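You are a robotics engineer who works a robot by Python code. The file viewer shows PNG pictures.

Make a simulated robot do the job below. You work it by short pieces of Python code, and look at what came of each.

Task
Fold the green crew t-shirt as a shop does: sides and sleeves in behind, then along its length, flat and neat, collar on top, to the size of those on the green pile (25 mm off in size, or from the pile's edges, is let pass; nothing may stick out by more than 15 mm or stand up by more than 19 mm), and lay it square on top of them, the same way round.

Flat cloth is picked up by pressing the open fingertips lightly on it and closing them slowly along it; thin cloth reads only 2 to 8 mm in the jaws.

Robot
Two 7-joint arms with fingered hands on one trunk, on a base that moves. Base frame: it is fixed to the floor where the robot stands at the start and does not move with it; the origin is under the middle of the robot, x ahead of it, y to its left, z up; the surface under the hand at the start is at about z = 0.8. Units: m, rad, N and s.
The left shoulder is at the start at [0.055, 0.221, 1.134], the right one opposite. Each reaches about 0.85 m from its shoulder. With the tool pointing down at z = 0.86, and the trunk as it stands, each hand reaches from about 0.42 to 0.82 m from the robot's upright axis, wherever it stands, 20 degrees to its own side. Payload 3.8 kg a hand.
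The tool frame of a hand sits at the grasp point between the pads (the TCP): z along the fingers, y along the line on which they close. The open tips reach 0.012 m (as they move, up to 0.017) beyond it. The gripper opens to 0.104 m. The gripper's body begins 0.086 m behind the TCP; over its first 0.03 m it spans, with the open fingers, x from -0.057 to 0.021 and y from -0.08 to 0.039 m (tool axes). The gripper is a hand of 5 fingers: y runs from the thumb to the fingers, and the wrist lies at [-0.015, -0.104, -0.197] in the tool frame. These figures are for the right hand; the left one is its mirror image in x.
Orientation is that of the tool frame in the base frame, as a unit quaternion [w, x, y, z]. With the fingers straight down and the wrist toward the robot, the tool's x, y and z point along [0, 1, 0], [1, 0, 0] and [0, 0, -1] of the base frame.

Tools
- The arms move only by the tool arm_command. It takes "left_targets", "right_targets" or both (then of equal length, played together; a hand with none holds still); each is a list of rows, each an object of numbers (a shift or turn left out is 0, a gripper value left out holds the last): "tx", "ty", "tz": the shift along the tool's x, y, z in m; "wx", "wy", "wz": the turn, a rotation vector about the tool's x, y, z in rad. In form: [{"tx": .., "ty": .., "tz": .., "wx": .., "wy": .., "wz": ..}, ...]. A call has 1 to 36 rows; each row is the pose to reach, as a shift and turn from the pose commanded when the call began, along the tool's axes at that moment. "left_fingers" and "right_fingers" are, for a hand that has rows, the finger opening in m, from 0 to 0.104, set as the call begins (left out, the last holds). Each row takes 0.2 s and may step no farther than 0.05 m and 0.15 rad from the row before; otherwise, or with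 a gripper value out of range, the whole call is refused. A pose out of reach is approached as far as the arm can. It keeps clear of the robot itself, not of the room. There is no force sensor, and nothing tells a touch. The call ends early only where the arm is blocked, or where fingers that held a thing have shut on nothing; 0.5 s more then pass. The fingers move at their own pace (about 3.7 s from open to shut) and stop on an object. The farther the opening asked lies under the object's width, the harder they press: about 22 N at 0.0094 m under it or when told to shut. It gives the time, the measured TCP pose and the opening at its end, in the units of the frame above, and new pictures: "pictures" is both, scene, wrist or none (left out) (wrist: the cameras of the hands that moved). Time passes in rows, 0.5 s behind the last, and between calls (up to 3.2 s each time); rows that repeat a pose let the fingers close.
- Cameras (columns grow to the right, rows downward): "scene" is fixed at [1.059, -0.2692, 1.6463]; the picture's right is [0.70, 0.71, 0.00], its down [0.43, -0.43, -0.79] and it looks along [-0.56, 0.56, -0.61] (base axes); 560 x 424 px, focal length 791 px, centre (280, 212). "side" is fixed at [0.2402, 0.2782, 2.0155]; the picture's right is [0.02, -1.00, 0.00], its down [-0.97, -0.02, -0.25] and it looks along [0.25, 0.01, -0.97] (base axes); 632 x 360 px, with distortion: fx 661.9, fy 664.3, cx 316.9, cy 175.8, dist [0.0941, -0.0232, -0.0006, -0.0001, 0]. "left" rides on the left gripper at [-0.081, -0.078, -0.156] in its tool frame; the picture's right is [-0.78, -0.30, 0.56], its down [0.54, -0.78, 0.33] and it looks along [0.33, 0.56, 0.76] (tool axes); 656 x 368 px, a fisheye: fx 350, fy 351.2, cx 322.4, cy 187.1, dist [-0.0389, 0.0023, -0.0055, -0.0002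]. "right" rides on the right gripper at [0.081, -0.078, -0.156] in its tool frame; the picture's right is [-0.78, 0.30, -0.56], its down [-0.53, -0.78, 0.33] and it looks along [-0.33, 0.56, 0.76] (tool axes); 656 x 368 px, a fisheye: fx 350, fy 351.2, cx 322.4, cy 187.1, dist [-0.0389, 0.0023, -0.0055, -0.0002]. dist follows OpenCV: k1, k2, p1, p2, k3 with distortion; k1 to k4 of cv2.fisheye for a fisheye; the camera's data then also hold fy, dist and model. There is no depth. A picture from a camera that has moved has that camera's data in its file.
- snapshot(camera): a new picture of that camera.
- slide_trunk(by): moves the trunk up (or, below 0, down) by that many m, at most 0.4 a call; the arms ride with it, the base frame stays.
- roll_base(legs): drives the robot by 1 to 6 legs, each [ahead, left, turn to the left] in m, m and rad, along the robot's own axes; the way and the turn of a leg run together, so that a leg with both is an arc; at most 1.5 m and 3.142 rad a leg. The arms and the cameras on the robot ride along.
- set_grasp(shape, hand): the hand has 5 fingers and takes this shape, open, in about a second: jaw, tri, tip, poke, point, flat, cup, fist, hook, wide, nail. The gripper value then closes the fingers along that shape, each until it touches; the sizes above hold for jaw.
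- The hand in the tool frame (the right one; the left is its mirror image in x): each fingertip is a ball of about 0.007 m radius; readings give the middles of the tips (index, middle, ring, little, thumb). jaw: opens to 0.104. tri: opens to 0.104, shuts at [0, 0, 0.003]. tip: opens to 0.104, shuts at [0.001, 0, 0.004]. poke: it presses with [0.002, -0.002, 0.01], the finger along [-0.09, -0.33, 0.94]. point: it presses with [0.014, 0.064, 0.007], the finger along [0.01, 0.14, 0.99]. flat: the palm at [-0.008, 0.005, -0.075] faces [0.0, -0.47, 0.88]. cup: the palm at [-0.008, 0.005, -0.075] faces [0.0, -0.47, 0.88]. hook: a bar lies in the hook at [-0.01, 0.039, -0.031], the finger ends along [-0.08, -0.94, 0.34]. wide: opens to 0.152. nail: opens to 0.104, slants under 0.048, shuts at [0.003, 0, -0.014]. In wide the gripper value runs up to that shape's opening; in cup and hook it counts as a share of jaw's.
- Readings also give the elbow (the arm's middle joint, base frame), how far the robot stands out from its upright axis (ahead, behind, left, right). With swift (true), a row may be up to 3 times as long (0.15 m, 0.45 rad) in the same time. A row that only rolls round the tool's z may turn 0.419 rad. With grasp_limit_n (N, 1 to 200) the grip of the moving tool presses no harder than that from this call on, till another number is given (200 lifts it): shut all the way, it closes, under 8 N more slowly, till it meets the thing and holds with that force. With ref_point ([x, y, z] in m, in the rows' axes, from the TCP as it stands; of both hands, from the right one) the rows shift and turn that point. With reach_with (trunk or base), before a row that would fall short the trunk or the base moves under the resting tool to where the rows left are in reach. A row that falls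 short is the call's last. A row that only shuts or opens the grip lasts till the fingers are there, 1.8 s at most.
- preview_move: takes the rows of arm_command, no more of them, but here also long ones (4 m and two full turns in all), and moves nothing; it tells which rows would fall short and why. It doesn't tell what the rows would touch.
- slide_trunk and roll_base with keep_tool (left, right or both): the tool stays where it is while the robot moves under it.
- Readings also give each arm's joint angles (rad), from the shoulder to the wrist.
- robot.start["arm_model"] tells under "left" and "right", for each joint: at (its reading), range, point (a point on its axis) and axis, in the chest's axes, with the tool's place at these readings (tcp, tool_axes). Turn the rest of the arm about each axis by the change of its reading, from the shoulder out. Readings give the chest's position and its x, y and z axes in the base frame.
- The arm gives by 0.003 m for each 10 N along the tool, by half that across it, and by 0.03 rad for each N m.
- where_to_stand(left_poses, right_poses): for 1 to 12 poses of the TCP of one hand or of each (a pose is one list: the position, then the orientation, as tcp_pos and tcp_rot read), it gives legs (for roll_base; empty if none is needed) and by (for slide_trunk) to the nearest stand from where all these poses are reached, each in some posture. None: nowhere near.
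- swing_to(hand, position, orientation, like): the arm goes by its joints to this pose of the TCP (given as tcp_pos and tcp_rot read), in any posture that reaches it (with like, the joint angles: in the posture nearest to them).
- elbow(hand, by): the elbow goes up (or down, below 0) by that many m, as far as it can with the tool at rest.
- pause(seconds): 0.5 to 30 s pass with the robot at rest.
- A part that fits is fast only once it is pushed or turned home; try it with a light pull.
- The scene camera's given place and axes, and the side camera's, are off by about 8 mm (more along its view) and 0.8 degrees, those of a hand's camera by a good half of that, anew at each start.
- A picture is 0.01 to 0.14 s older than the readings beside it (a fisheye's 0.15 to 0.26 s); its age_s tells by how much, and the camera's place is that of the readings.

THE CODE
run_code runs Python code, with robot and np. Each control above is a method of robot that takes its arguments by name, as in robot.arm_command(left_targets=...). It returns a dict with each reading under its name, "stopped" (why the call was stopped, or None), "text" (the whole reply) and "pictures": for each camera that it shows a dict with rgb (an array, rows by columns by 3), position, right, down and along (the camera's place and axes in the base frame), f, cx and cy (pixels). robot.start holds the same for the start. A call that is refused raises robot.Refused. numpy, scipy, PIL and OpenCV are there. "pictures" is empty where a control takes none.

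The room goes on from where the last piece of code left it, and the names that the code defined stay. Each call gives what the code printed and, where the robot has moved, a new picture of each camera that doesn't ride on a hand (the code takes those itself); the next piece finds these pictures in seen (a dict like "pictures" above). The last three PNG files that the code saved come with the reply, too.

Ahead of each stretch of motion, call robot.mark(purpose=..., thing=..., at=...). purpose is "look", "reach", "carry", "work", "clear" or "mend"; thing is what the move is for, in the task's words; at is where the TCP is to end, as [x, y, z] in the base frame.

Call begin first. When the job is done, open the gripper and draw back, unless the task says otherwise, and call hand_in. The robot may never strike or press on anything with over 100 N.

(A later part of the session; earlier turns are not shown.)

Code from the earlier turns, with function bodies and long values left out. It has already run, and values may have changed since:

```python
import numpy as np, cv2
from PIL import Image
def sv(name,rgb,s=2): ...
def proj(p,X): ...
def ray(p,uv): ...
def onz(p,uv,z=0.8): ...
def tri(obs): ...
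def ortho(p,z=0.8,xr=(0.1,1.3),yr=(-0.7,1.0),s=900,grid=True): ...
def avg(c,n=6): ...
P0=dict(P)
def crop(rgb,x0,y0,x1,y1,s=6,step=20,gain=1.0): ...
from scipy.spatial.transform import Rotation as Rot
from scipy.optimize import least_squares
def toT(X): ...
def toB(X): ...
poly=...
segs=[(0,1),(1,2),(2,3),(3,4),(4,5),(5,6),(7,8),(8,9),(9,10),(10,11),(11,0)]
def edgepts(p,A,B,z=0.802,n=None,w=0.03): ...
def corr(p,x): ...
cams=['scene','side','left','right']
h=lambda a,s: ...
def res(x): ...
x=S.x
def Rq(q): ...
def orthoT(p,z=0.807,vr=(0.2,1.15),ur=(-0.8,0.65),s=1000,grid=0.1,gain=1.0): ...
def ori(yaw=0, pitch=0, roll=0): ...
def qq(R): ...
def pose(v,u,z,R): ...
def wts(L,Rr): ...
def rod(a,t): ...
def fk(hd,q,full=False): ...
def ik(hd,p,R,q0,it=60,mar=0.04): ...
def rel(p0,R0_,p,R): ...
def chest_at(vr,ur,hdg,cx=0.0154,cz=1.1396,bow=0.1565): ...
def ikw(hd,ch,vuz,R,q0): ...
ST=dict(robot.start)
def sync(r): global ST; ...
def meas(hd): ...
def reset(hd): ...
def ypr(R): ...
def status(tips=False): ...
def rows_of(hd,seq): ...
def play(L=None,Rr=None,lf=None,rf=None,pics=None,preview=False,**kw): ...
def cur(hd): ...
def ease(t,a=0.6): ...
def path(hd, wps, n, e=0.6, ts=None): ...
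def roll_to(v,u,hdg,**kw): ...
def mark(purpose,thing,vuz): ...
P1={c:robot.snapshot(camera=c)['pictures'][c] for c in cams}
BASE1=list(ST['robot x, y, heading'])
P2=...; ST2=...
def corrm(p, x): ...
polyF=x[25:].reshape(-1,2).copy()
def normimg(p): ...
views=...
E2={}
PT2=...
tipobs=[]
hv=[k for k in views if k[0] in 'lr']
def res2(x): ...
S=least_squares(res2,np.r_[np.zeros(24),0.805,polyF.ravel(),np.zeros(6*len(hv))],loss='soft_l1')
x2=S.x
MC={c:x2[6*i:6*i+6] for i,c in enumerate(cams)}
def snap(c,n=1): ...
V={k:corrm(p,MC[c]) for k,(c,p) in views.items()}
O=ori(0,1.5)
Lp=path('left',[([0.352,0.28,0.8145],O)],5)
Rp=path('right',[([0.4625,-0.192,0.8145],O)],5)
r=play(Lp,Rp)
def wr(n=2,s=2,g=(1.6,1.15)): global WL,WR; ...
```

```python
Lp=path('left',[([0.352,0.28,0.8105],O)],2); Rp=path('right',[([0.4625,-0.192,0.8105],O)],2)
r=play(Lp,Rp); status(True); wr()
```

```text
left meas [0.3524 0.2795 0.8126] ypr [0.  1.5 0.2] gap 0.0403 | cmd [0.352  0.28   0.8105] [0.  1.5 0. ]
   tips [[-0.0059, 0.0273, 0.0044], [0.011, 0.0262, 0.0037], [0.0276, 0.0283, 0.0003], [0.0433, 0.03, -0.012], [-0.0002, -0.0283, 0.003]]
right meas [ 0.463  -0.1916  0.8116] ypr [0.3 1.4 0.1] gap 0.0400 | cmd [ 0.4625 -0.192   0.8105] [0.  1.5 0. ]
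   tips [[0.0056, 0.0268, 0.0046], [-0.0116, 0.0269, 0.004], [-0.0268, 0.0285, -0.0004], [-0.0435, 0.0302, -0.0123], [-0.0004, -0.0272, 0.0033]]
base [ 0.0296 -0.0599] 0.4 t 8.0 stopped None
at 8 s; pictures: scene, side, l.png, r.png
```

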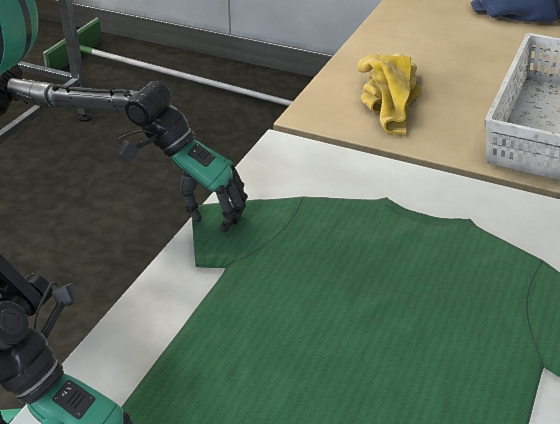

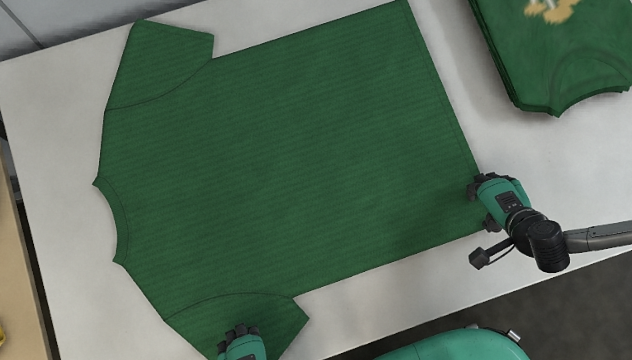

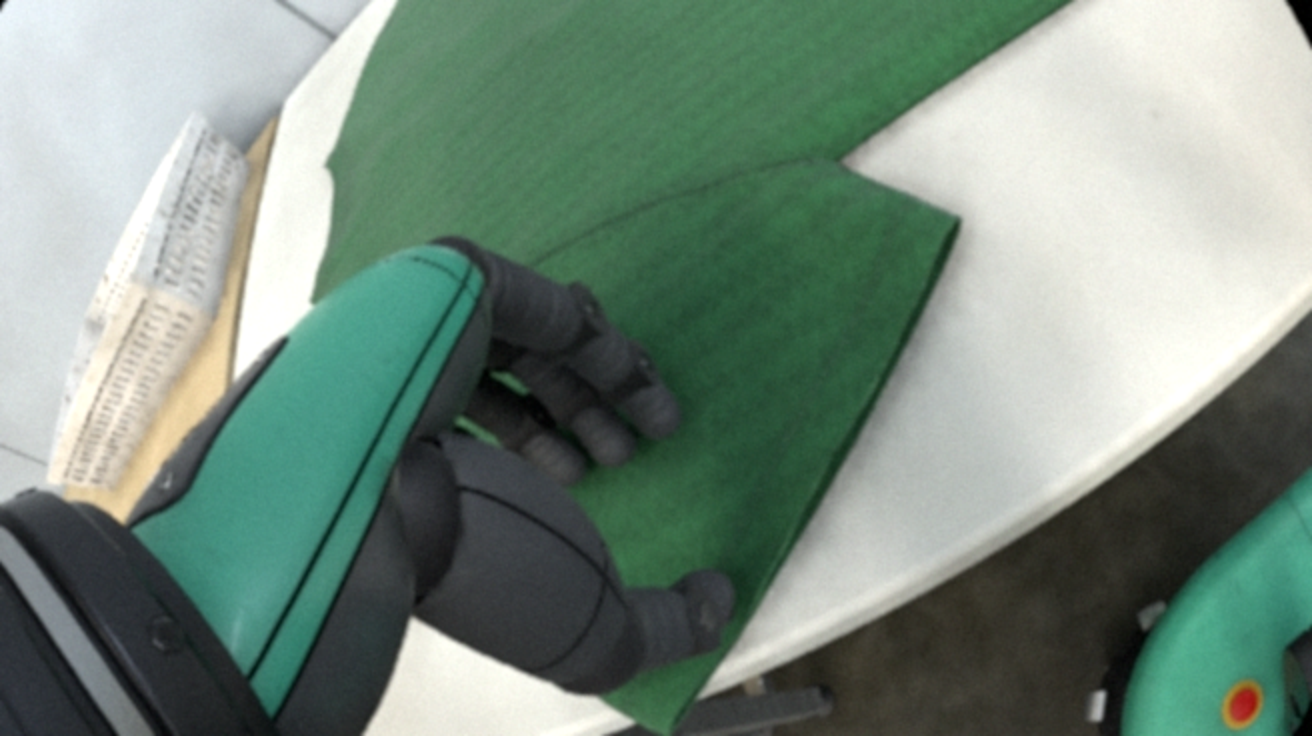

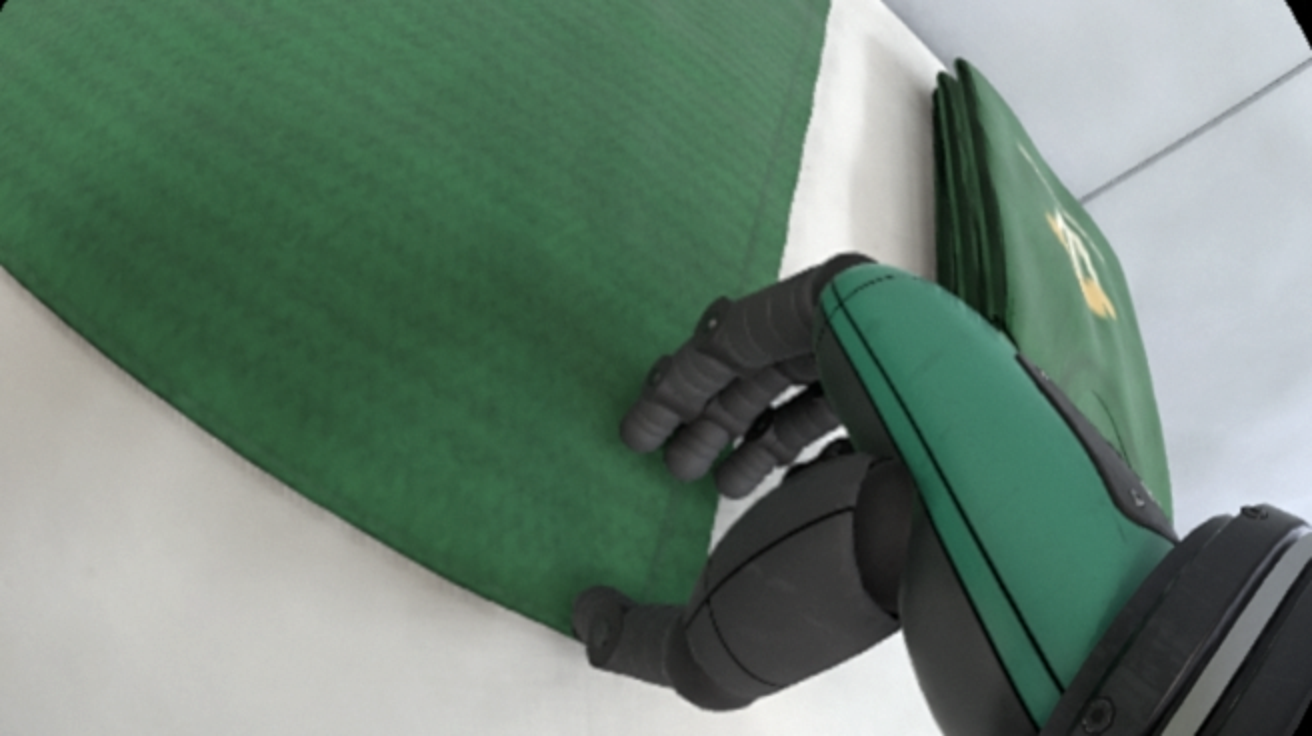

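```python
def pinch_rows(hd,d,z,n=7,hold=3):
    p,R=cur(hd); d=np.r_[d,0]; out=[]
    for i in range(1,n+hold+1):
        q=p+d*min(1,i/n); q[2]=p[2]+(z-p[2])*min(1,i/2); out.append((q,R))
    return out
mark('work','pinch the near sleeve and hem corner of the green t-shirt',[0.371,0.28,0.809])
r=play(pinch_rows('left',[0.019,0],0.8092),pinch_rows('right',[0.019,0],0.809),lf=0,rf=0); status(True); wr()
```

```text
left meas [0.3715 0.279  0.8126] ypr [-0.1  1.6  0.1] gap 0.0000 | cmd [0.371  0.28   0.8092] [0.  1.5 0. ]
   tips [[-0.0068, 0.0019, 0.0039], [0.0124, 0.0005, 0.0046], [0.0269, 0.0001, 0.0006], [0.0434, 0.0022, -0.0119], [-0.0002, -0.0102, 0.0043]]
right meas [ 0.4819 -0.1912  0.8119] ypr [0.3 1.5 0.2] gap 0.0000 | cmd [ 0.4815 -0.192   0.809 ] [0.  1.5 0. ]
   tips [[0.0062, 0.0024, 0.0043], [-0.0111, 0.0028, 0.0041], [-0.0262, -0.0013, 0.0014], [-0.0436, 0.0016, -0.012], [-0.0004, -0.0102, 0.0045]]
base [ 0.0296 -0.0599] 0.4 t 10.4 stopped None
at 11 s; pictures: scene, side, l.png, r.png
```

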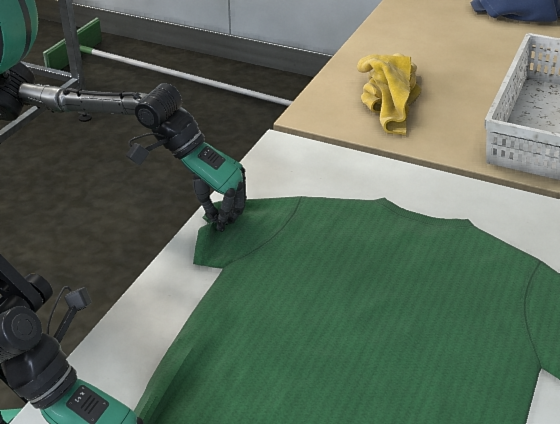

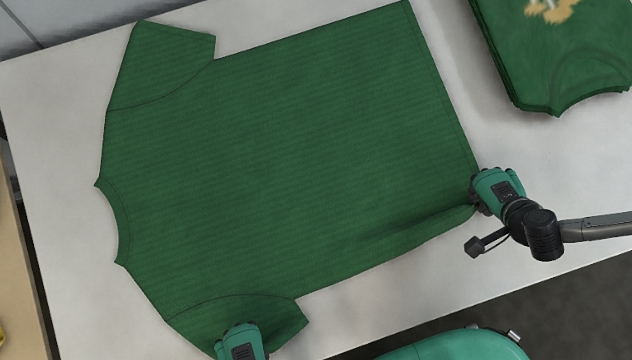

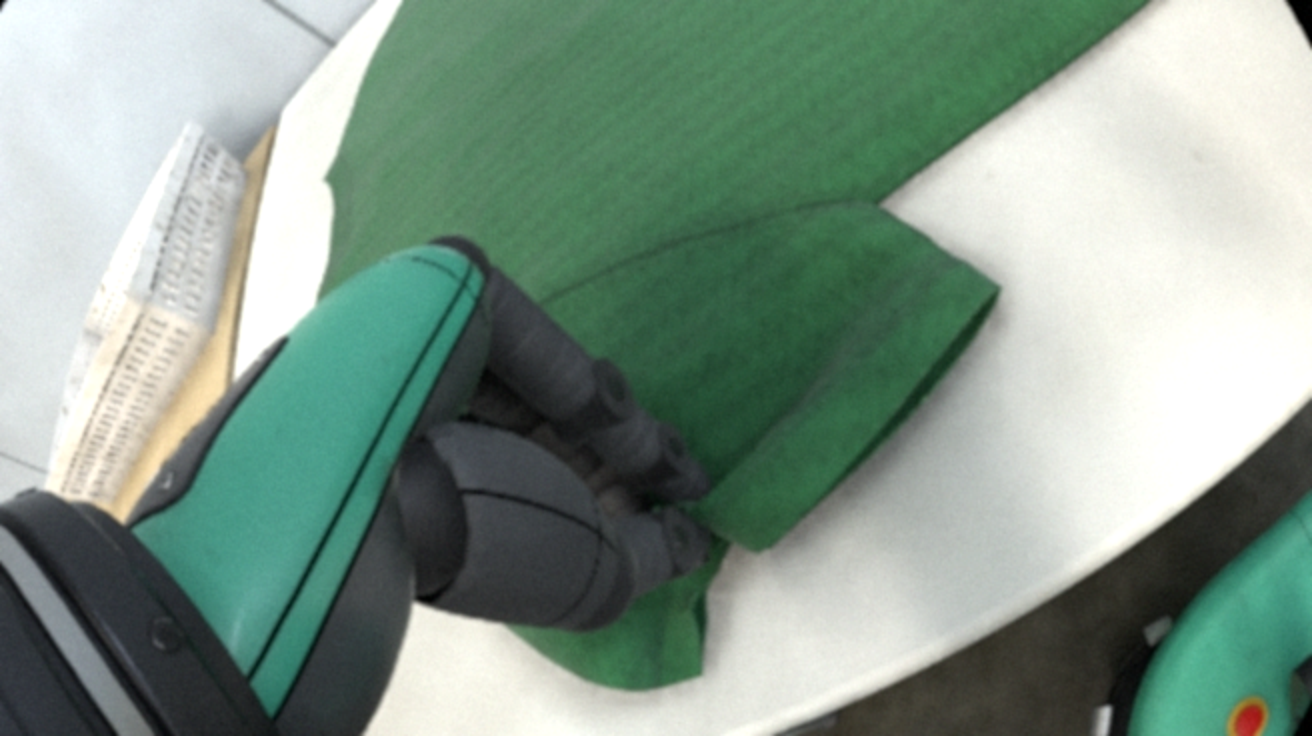

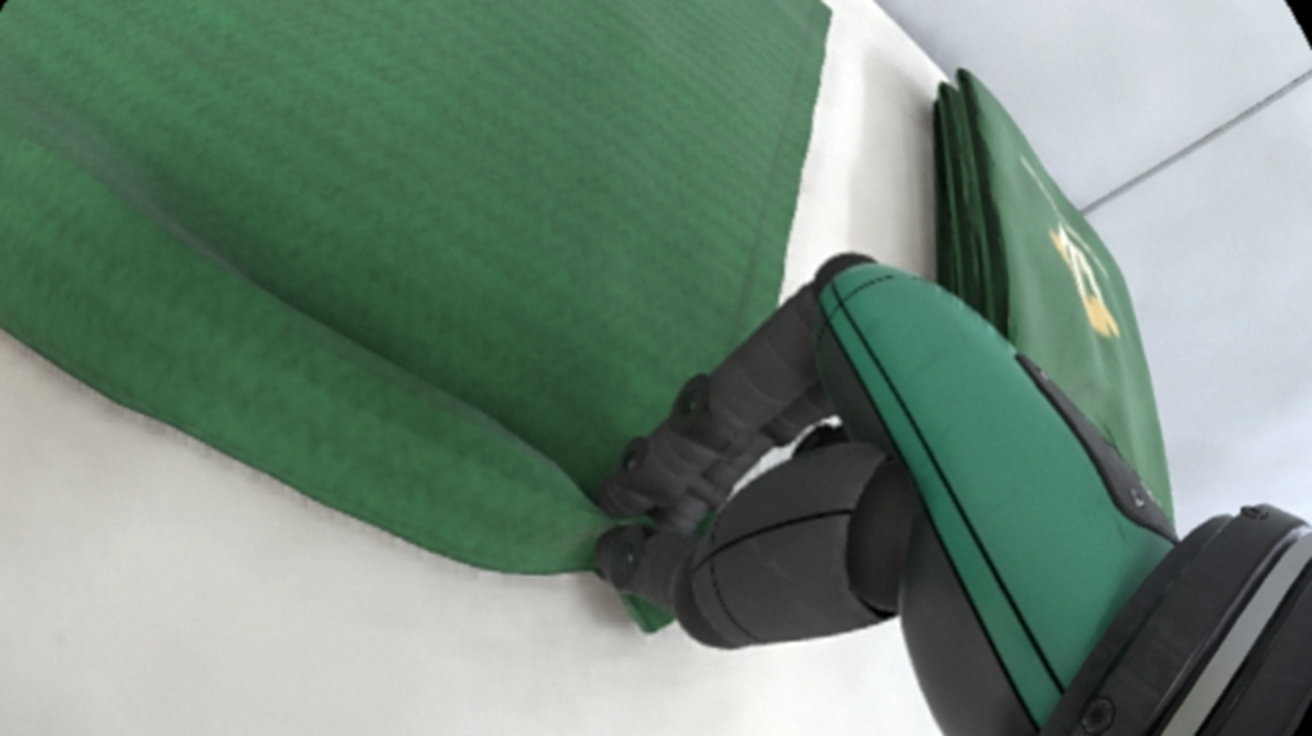

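```python
mark('work','fold the near side and sleeve of the green t-shirt in',[0.52,0.28,0.945])
Lp=path('left',[([0.385,0.28,0.845],ori(0,0)),([0.44,0.28,0.91],ori(0,-5)),([0.52,0.28,0.945],ori(0,-12))],12,ts=[0.22,0.6,1])
Rp=path('right',[([0.487,-0.192,0.828],ori(0,0)),([0.505,-0.192,0.85],ori(0,-5)),([0.53,-0.192,0.862],ori(0,-12))],12,ts=[0.22,0.6,1])
r=play(Lp,Rp,preview=True)
if 'short' not in r['text']:
    r=play(Lp,Rp); status(); wr()
```

```text
every row is in reach
left meas [0.52   0.2799 0.9475] ypr [ -0.  -11.7   0.2] gap 0.0000 | cmd [0.52  0.28  0.945] [  0. -12.   0.]
right meas [ 0.5302 -0.191   0.8628] ypr [  0.  -11.9   0. ] gap 0.0000 | cmd [ 0.53  -0.192  0.862] [  0. -12.   0.]
base [ 0.0296 -0.0599] 0.4 t 13.7 stopped None
at 14 s; pictures: scene, side, l.png, r.png
```

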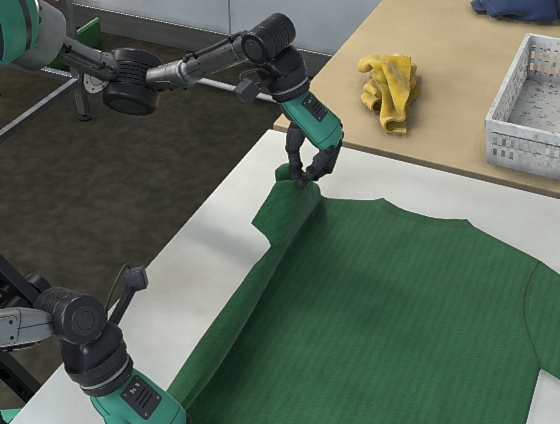

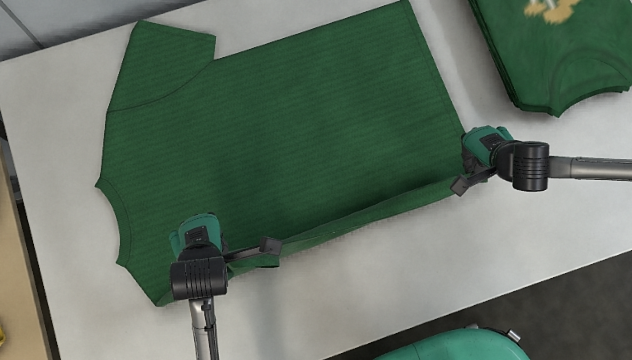

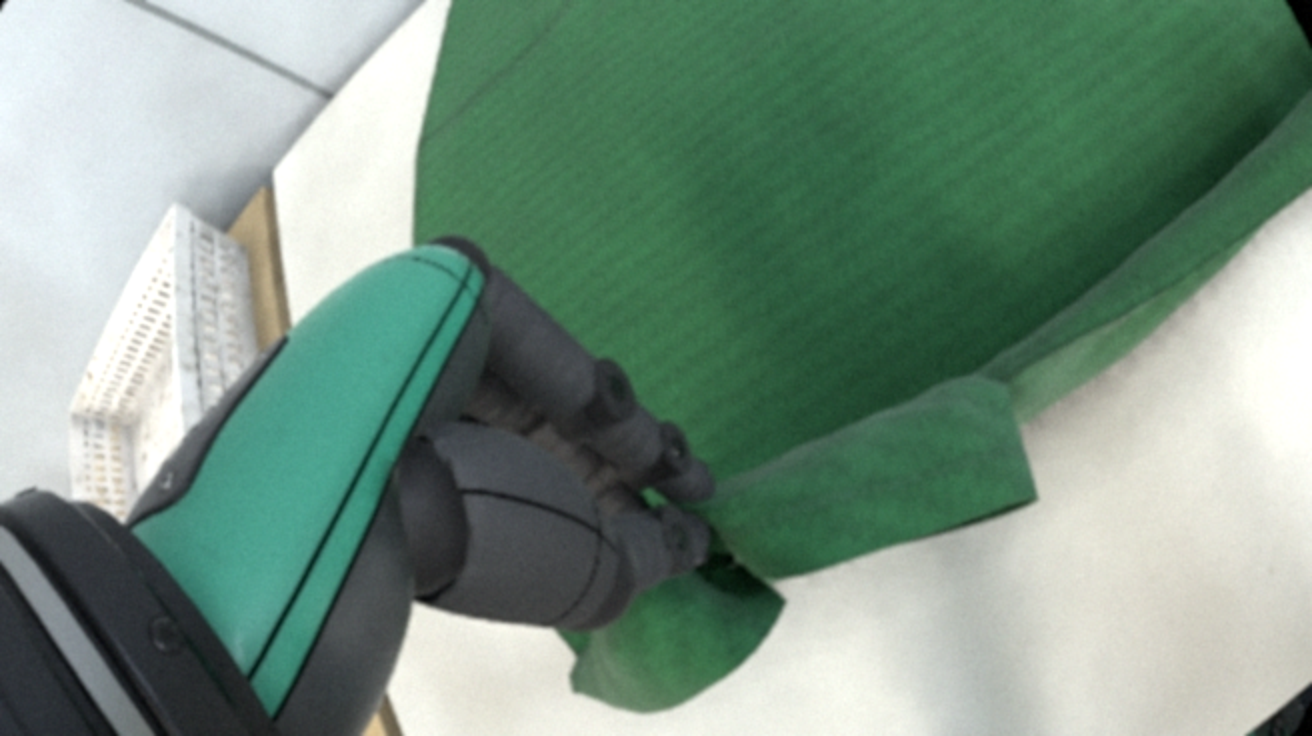

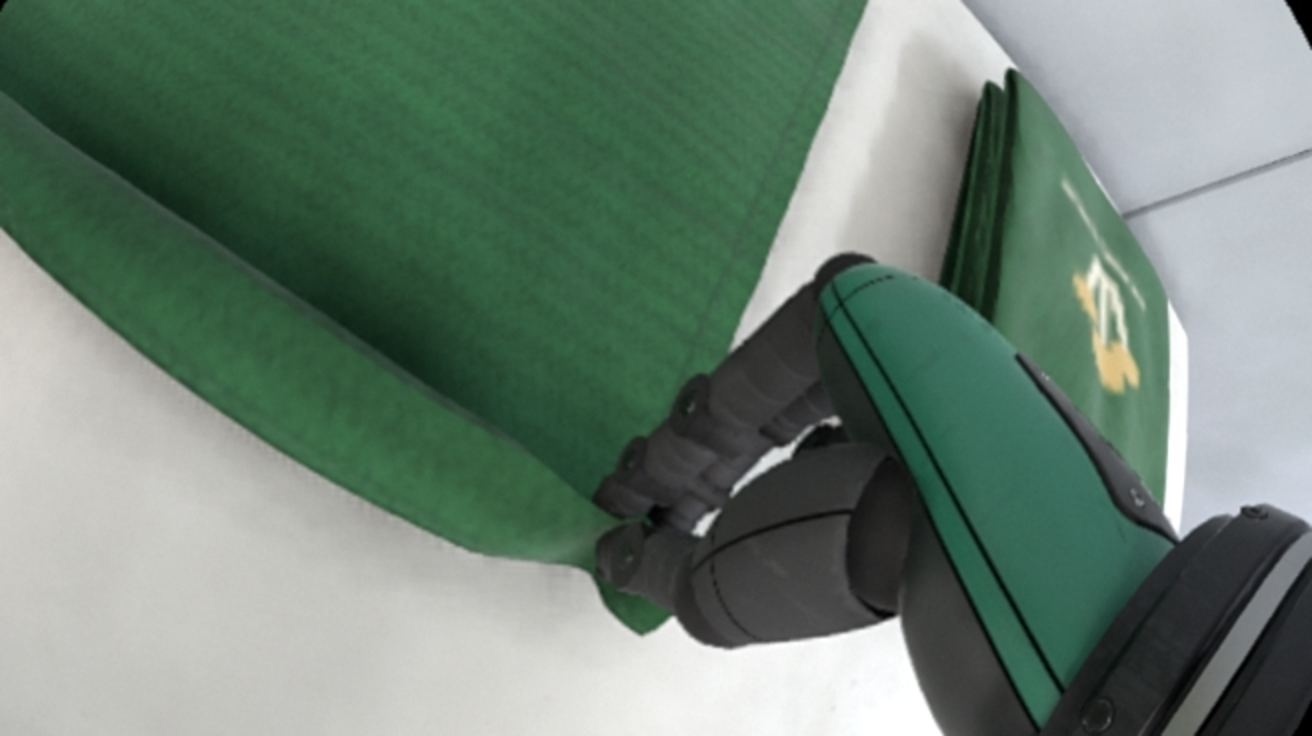

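```python
Image.fromarray(np.hstack([crop(p['rgb'],0,160,100,424,4,gain=2.2) for p in(P0['scene'],P1['scene'],P2['scene'])])).save('a.png')
sd=snap('side'); Image.fromarray(orthoT(sd,0.805,(0.2,1.1),(-0.4,0.6),1200,0.05,1.3)).save('b.png')
```

```text
at 14 s; pictures: a.png, b.png
```

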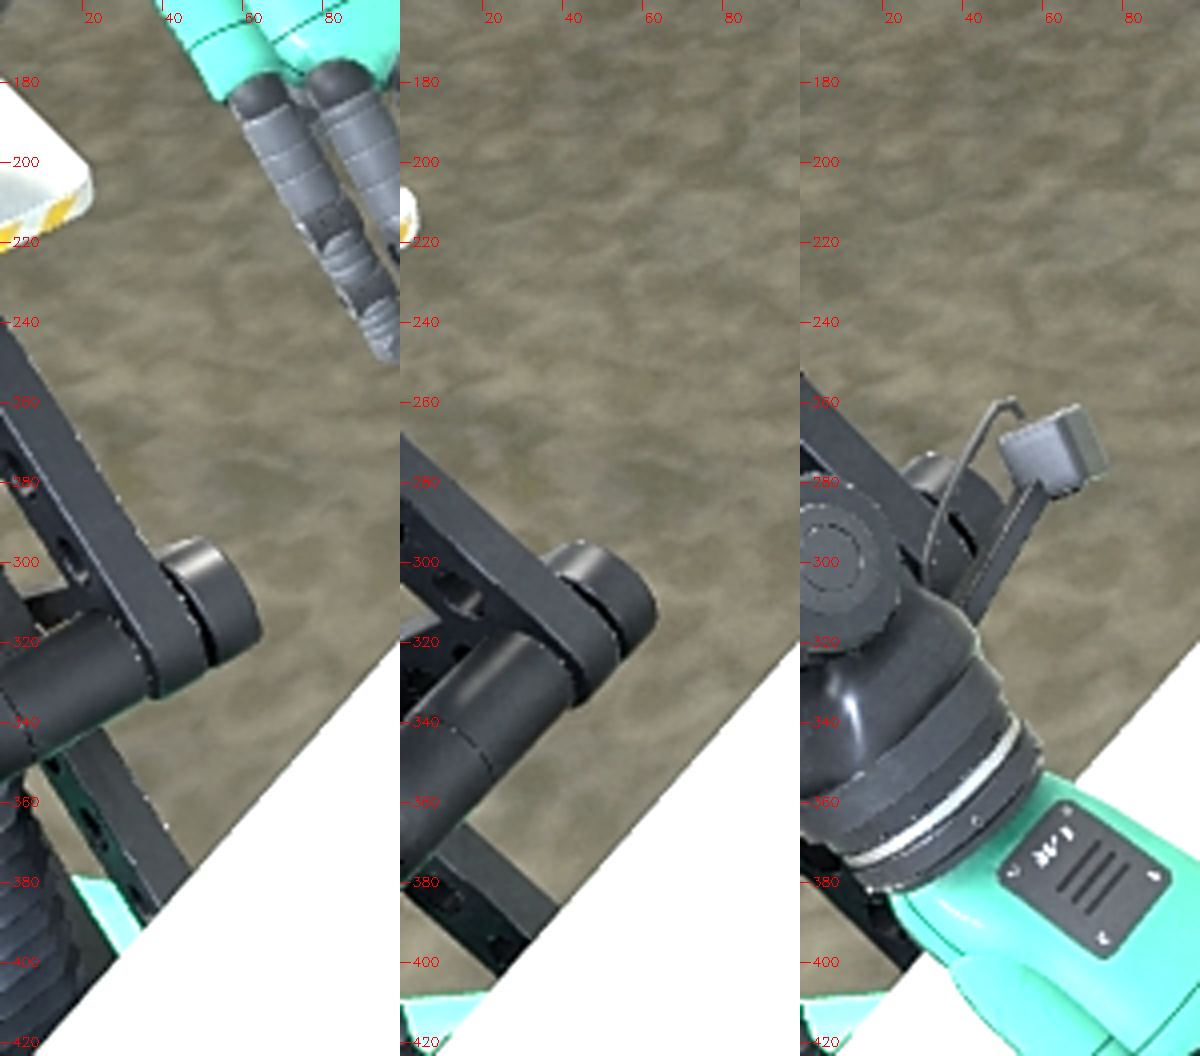

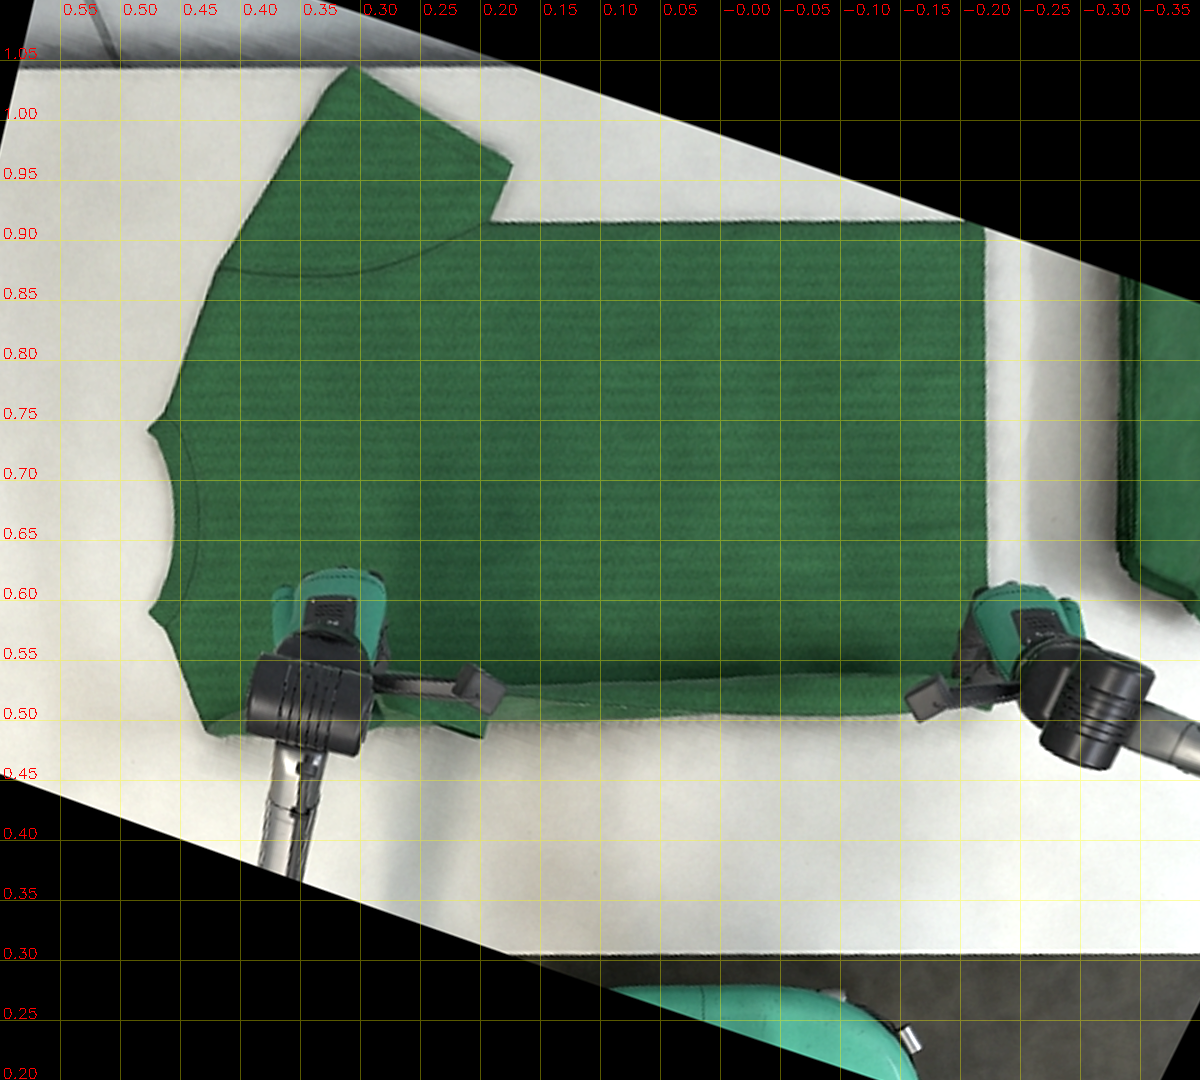

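```python
def inrobot(p,b):
    q=dict(p); Rz=Rot.from_euler('z',-b[2]); q['position']=Rz.apply(p['position']-np.array([b[0],b[1],0]))
    for k in('right','down','along'): q[k]=Rz.apply(p[k])
    return q
sc=corrm(P0['scene'],MC['scene']); a=inrobot(sc,[0,0,0]); b=inrobot(sc,BASE1)
print('plate',tri([(a,(22,207)),(b,(3.5,214))]))
print('knee cap',tri([(a,(53,310)),(b,(51,310))]))
print('knee axle mid',tri([(a,(4,340)),(b,(17,346))]))
for p,uv in((a,(4,340)),(b,(17,346))):
    d=ray(p,[uv])[0]; o=p['position']; print([np.round(o+d*(y-o[1])/d[1],3) for y in(0,0.05,0.08,0.1)])
```

```text
plate (array([0.07  , 0.1366, 0.8901]), [array([-0. ,  0.1]), array([-0.1, -0.2])])
knee cap (array([0.142 , 0.1157, 0.7297]), [array([-0. , -0.1]), array([-0., -0.])])
knee axle mid (array([0.1491, 0.0246, 0.7351]), [array([-0.1, -1.1]), array([0.4, 1. ])])
[array([0.223, 0.   , 0.807]), array([0.07 , 0.05 , 0.654]), array([-0.022,  0.08 ,  0.562]), array([-0.083,  0.1  ,  0.501])]
[array([0.178, 0.   , 0.775]), array([0.119, 0.05 , 0.699]), array([0.083, 0.08 , 0.653]), array([0.059, 0.1  , 0.623])]
at 14 s; pictures: none, as the robot has not moved
```

```python
print(ST['left_joint angles'],ST['right_joint angles'],ST['trunk travel left (down, up)'],ST['chest position'],ST['chest axes'])
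def chest_tr(vr,ur,hdg,t):
    return chest_at(vr,ur,hdg,np.interp(t,[-0.21,0,0.06],[0.11,0.0154,-0.003]),1.1396+t*1.05,np.interp(t,[-0.21,0,0.06],[0.48,0.1565,0.096]))
def best(hd,ch,vuz,R,q0,n=6):
    rs=np.random.RandomState(0); out=[]
    for i in range(n):
        q,e,pts=ikw(hd,ch,vuz,R,np.array(q0)+(i>0)*rs.randn(7)*0.6); out.append((round(e,4),i,q,toT(ch[0]+ch[1]@pts[3])))
        if e<1e-3: break
    return min(out,key=lambda a:a[:2])
for vr in(0.08,0.13):
  for t in(0.06,0,-0.1,-0.2):
    ch=chest_tr(vr,0.04,0,t)
    for pt in(-30,-45,-60):
        a=best('left',ch,[0.70,0.28,0.83],ori(0,pt),ST['left_joint angles']); b=best('right',ch,[0.59,-0.19,0.83],ori(0,pt),ST['right_joint angles'])
        print(vr,t,pt,a[0],a[2][5].round(2),a[3].round(2),'|',b[0],b[2][5].round(2),b[3].round(2))
```

```text
[0.485, 0.712, -0.068, 1.871, 0.714, -1.707, 0.237] [1.67, 0.782, -1.929, 1.836, -2.101, 1.056, -1.881] [-0.273, 0.184] [0.0453, -0.0454, 1.2008] [[0.9292, 0.3585, -0.0901], [-0.36, 0.933, -0.0002], [0.084, 0.0326, 0.9959]]
0.08 0.06 -30 0.0 -1.42 [0.38 0.32 1.09] | 0.0 1.19 [ 0.33 -0.37  1.15]
0.08 0.06 -45 0.0395 -1.48 [0.4  0.27 1.14] | 0.0 1.41 [ 0.36 -0.33  1.14]
0.08 0.06 -60 0.0909 -1.69 [0.4  0.27 1.14] | 0.0076 1.67 [ 0.39 -0.23  1.12]
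0.08 0 -30 0.0 -1.57 [0.39 0.37 1.03] | 0.0 1.31 [ 0.34 -0.39  1.11]
0.08 0 -45 0.0146 -1.6 [0.43 0.27 1.1 ] | 0.0 1.5 [ 0.37 -0.36  1.11]
0.08 0 -60 0.0653 -1.93 [0.42 0.29 1.05] | 0.0 1.71 [ 0.4  -0.3   1.09]
0.08 -0.1 -30 0.0 -1.66 [0.41 0.43 1.  ] | 0.0 1.53 [ 0.35 -0.42  1.04]
0.08 -0.1 -45 0.0 -1.79 [0.45 0.38 1.02] | 0.0 1.66 [ 0.38 -0.39  1.05]
0.08 -0.1 -60 0.0167 -1.95 [0.47 0.26 1.03] | 0.0 1.81 [ 0.42 -0.35  1.05]
0.08 -0.2 -30 0.0 -1.75 [0.44 0.46 0.96] | 0.0 1.77 [ 0.37 -0.43  0.96]
0.08 -0.2 -45 0.0 -1.88 [0.46 0.41 0.98] | 0.0 1.87 [ 0.4  -0.4   0.97]
0.08 -0.2 -60 0.0234 -1.97 [0.49 0.34 0.99] | 0.0011 1.97 [ 0.43 -0.38  0.99]
0.13 0.06 -30 0.0 -1.51 [0.39 0.38 1.05] | 0.0 1.2 [ 0.35 -0.4   1.15]
0.13 0.06 -45 0.0 -1.58 [0.44 0.3  1.11] | 0.0 1.39 [ 0.39 -0.37  1.14]
0.13 0.06 -60 0.0473 -1.7 [0.45 0.27 1.13] | 0.0 1.6 [ 0.42 -0.31  1.13]
0.13 0 -30 0.0 -1.57 [0.41 0.42 1.03] | 0.0 1.32 [ 0.35 -0.42  1.11]
0.13 0 -45 0.0 -1.71 [0.45 0.37 1.05] | 0.0 1.48 [ 0.39 -0.39  1.11]
0.13 0 -60 0.0208 -1.82 [0.47 0.27 1.09] | 0.0 1.66 [ 0.42 -0.35  1.1 ]
0.13 -0.1 -30 0.0 -1.64 [0.43 0.47 1.  ] | 0.0 1.55 [ 0.37 -0.44  1.03]
0.13 -0.1 -45 0.0 -1.74 [0.47 0.43 1.03] | 0.0 1.67 [ 0.4  -0.42  1.04]
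0.13 -0.1 -60 0.0 -1.9 [0.5  0.37 1.03] | 0.0 1.79 [ 0.44 -0.39  1.05]
0.13 -0.2 -30 0.0 -1.76 [0.46 0.48 0.96] | 0.0 1.8 [ 0.4  -0.44  0.95]
0.13 -0.2 -45 0.0 -1.87 [0.48 0.45 0.98] | 0.0 1.89 [ 0.43 -0.43  0.96]
0.13 -0.2 -60 0.0047 -1.97 [0.51 0.41 0.99] | 0.0012 1.97 [ 0.45 -0.4   0.98]
at 14 s; pictures: none, as the robot has not moved
```

```python
mark('work','fold the near side and sleeve of the green t-shirt in',[0.52,0.28,0.945])
r=sync(robot.slide_trunk(by=-0.16,keep_tool='both')); status(); print(ST['chest position'],ST['chest axes'],ST['trunk travel left (down, up)'])
Sa=snap('scene'); Ba=list(ST['robot x, y, heading'])
if not r['stopped']:
    r=roll_to(0.10,0.04,0,keep_tool='both'); status(); print(ST['left_elbow'],ST['right_elbow'],ST['left_joint angles'],ST['right_joint angles'])
Sb=snap('scene'); Bb=list(ST['robot x, y, heading'])
Image.fromarray(np.hstack([crop(p['rgb'],0,160,160,424,4,gain=2.2) for p in(Sa,Sb)])).save('a.png')
```

```text
left meas [0.5201 0.2797 0.9478] ypr [  0.1 -11.9  -0.3] gap 0.0000 | cmd [0.52  0.28  0.945] [  0. -12.   0.]
right meas [ 0.5305 -0.1914  0.8635] ypr [  0.2 -11.8   0.2] gap 0.0000 | cmd [ 0.53  -0.192  0.862] [  0. -12.   0.]
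base [ 0.0296 -0.0599] 0.4 t 17.1 stopped None
[0.1027, -0.0237, 1.0296] [[0.8894, 0.3432, -0.302], [-0.36, 0.933, -0.0001], [0.2817, 0.1088, 0.9533]] [-0.113, 0.344]
left meas [0.5208 0.2808 0.9472] ypr [  0.4 -12.   -0.2] gap 0.0000 | cmd [0.52  0.28  0.945] [  0. -12.   0.]
right meas [ 0.5319 -0.1911  0.8623] ypr [  0.1 -12.    0.4] gap 0.0000 | cmd [ 0.53  -0.192  0.862] [  0. -12.   0.]
base [0.1016 0.0418] 0.3 t 20.1 stopped None
[0.1291, 0.5971, 0.9519] [0.4152, -0.3411, 1.0352] [1.243, 1.072, -0.337, 2.327, 1.381, -2.018, 0.923] [2.147, 1.424, -1.627, 2.405, -1.751, 1.438, -2.14]
at 20 s; pictures: scene, side, a.png
```

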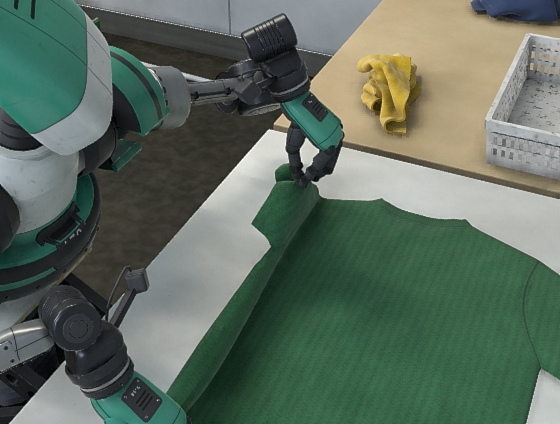

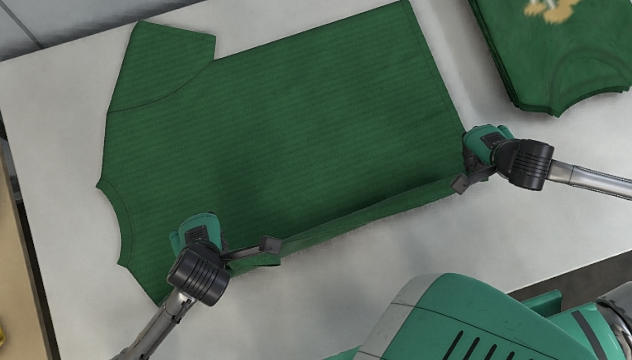

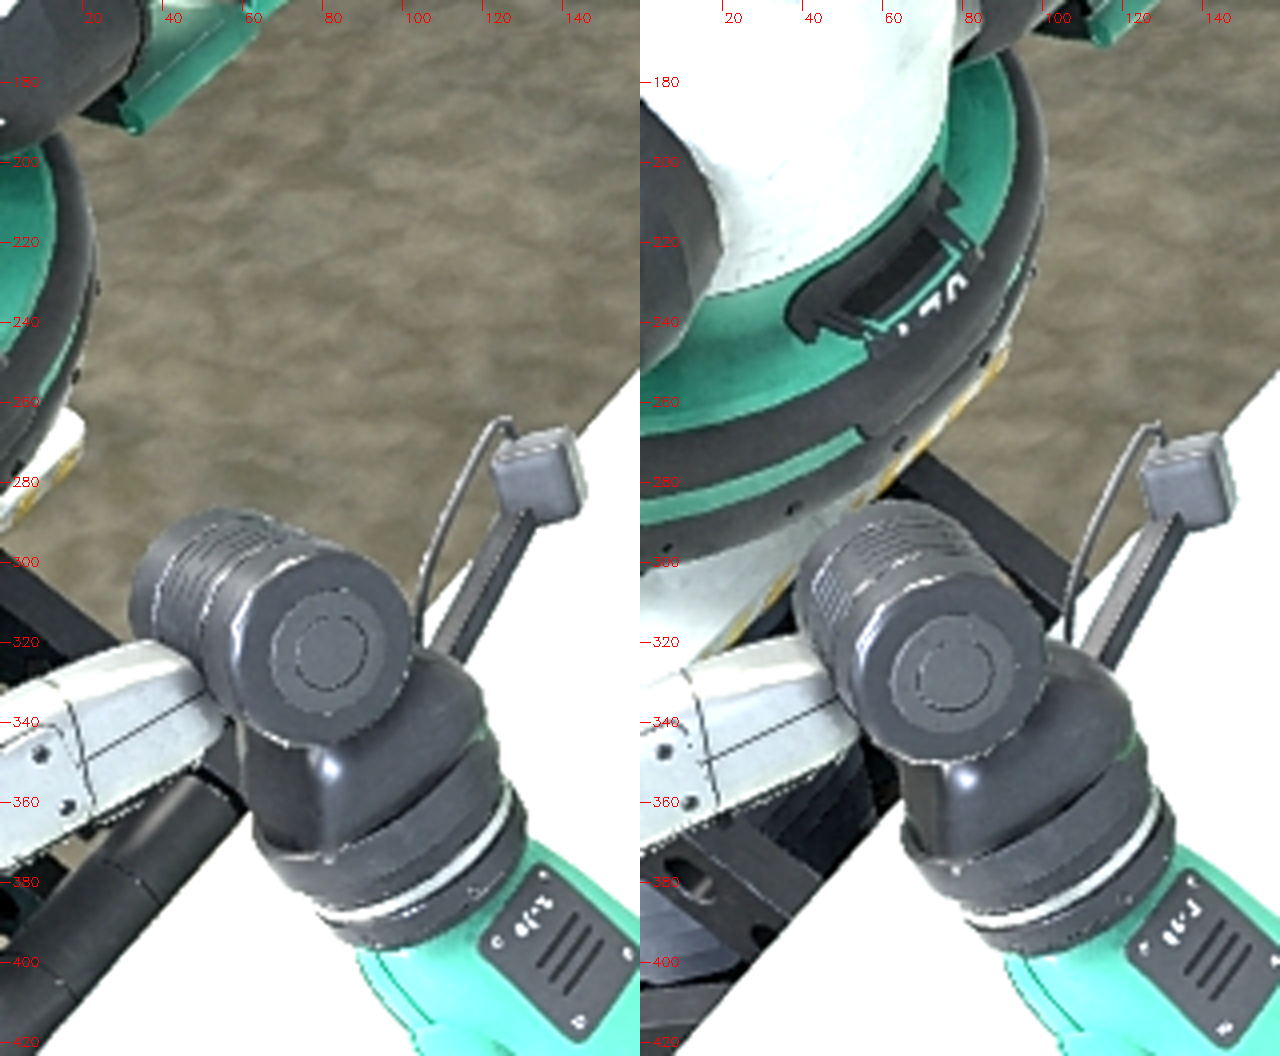

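```python
mark('work','fold the near side and sleeve of the green t-shirt in',[0.68,0.28,0.838])
Lp=path('left',[([0.585,0.28,0.925],ori(0,-28)),([0.645,0.28,0.88],ori(0,-45)),([0.68,0.28,0.838],ori(0,-55))],14)
Rp=path('right',[([0.548,-0.192,0.86],ori(0,-28)),([0.565,-0.192,0.85],ori(0,-45)),([0.574,-0.192,0.835],ori(0,-55))],14,ts=[0.36,0.72,1])
r=play(Lp,Rp,preview=True)
def top(z=0.81,vr=(0.4,1.1),ur=(-0.35,0.6),s=1400):
    global SD
    SD=snap('side',2); Image.fromarray(orthoT(SD,z,vr,ur,s,0.05,1.4)).save('t.png')
if 'short' not in r['text']:
    r=play(Lp,Rp); status(); wr(); top(); print(ST['left_elbow'],ST['right_elbow'])
```

```text
every row is in reach
left meas [0.6802 0.2811 0.8405] ypr [  0.3 -54.9  -0.3] gap 0.0000 | cmd [0.68  0.28  0.838] [  0. -55.   0.]
right meas [ 0.5754 -0.1912  0.8348] ypr [  0.2 -54.8   0.2] gap 0.0000 | cmd [ 0.574 -0.192  0.835] [  0. -55.   0.]
base [0.1014 0.0417] 0.3 t 23.5 stopped None
[0.3001, 0.5201, 1.014] [0.5141, -0.2229, 1.042]
at 25 s; pictures: scene, side, l.png, r.png, t.png
```

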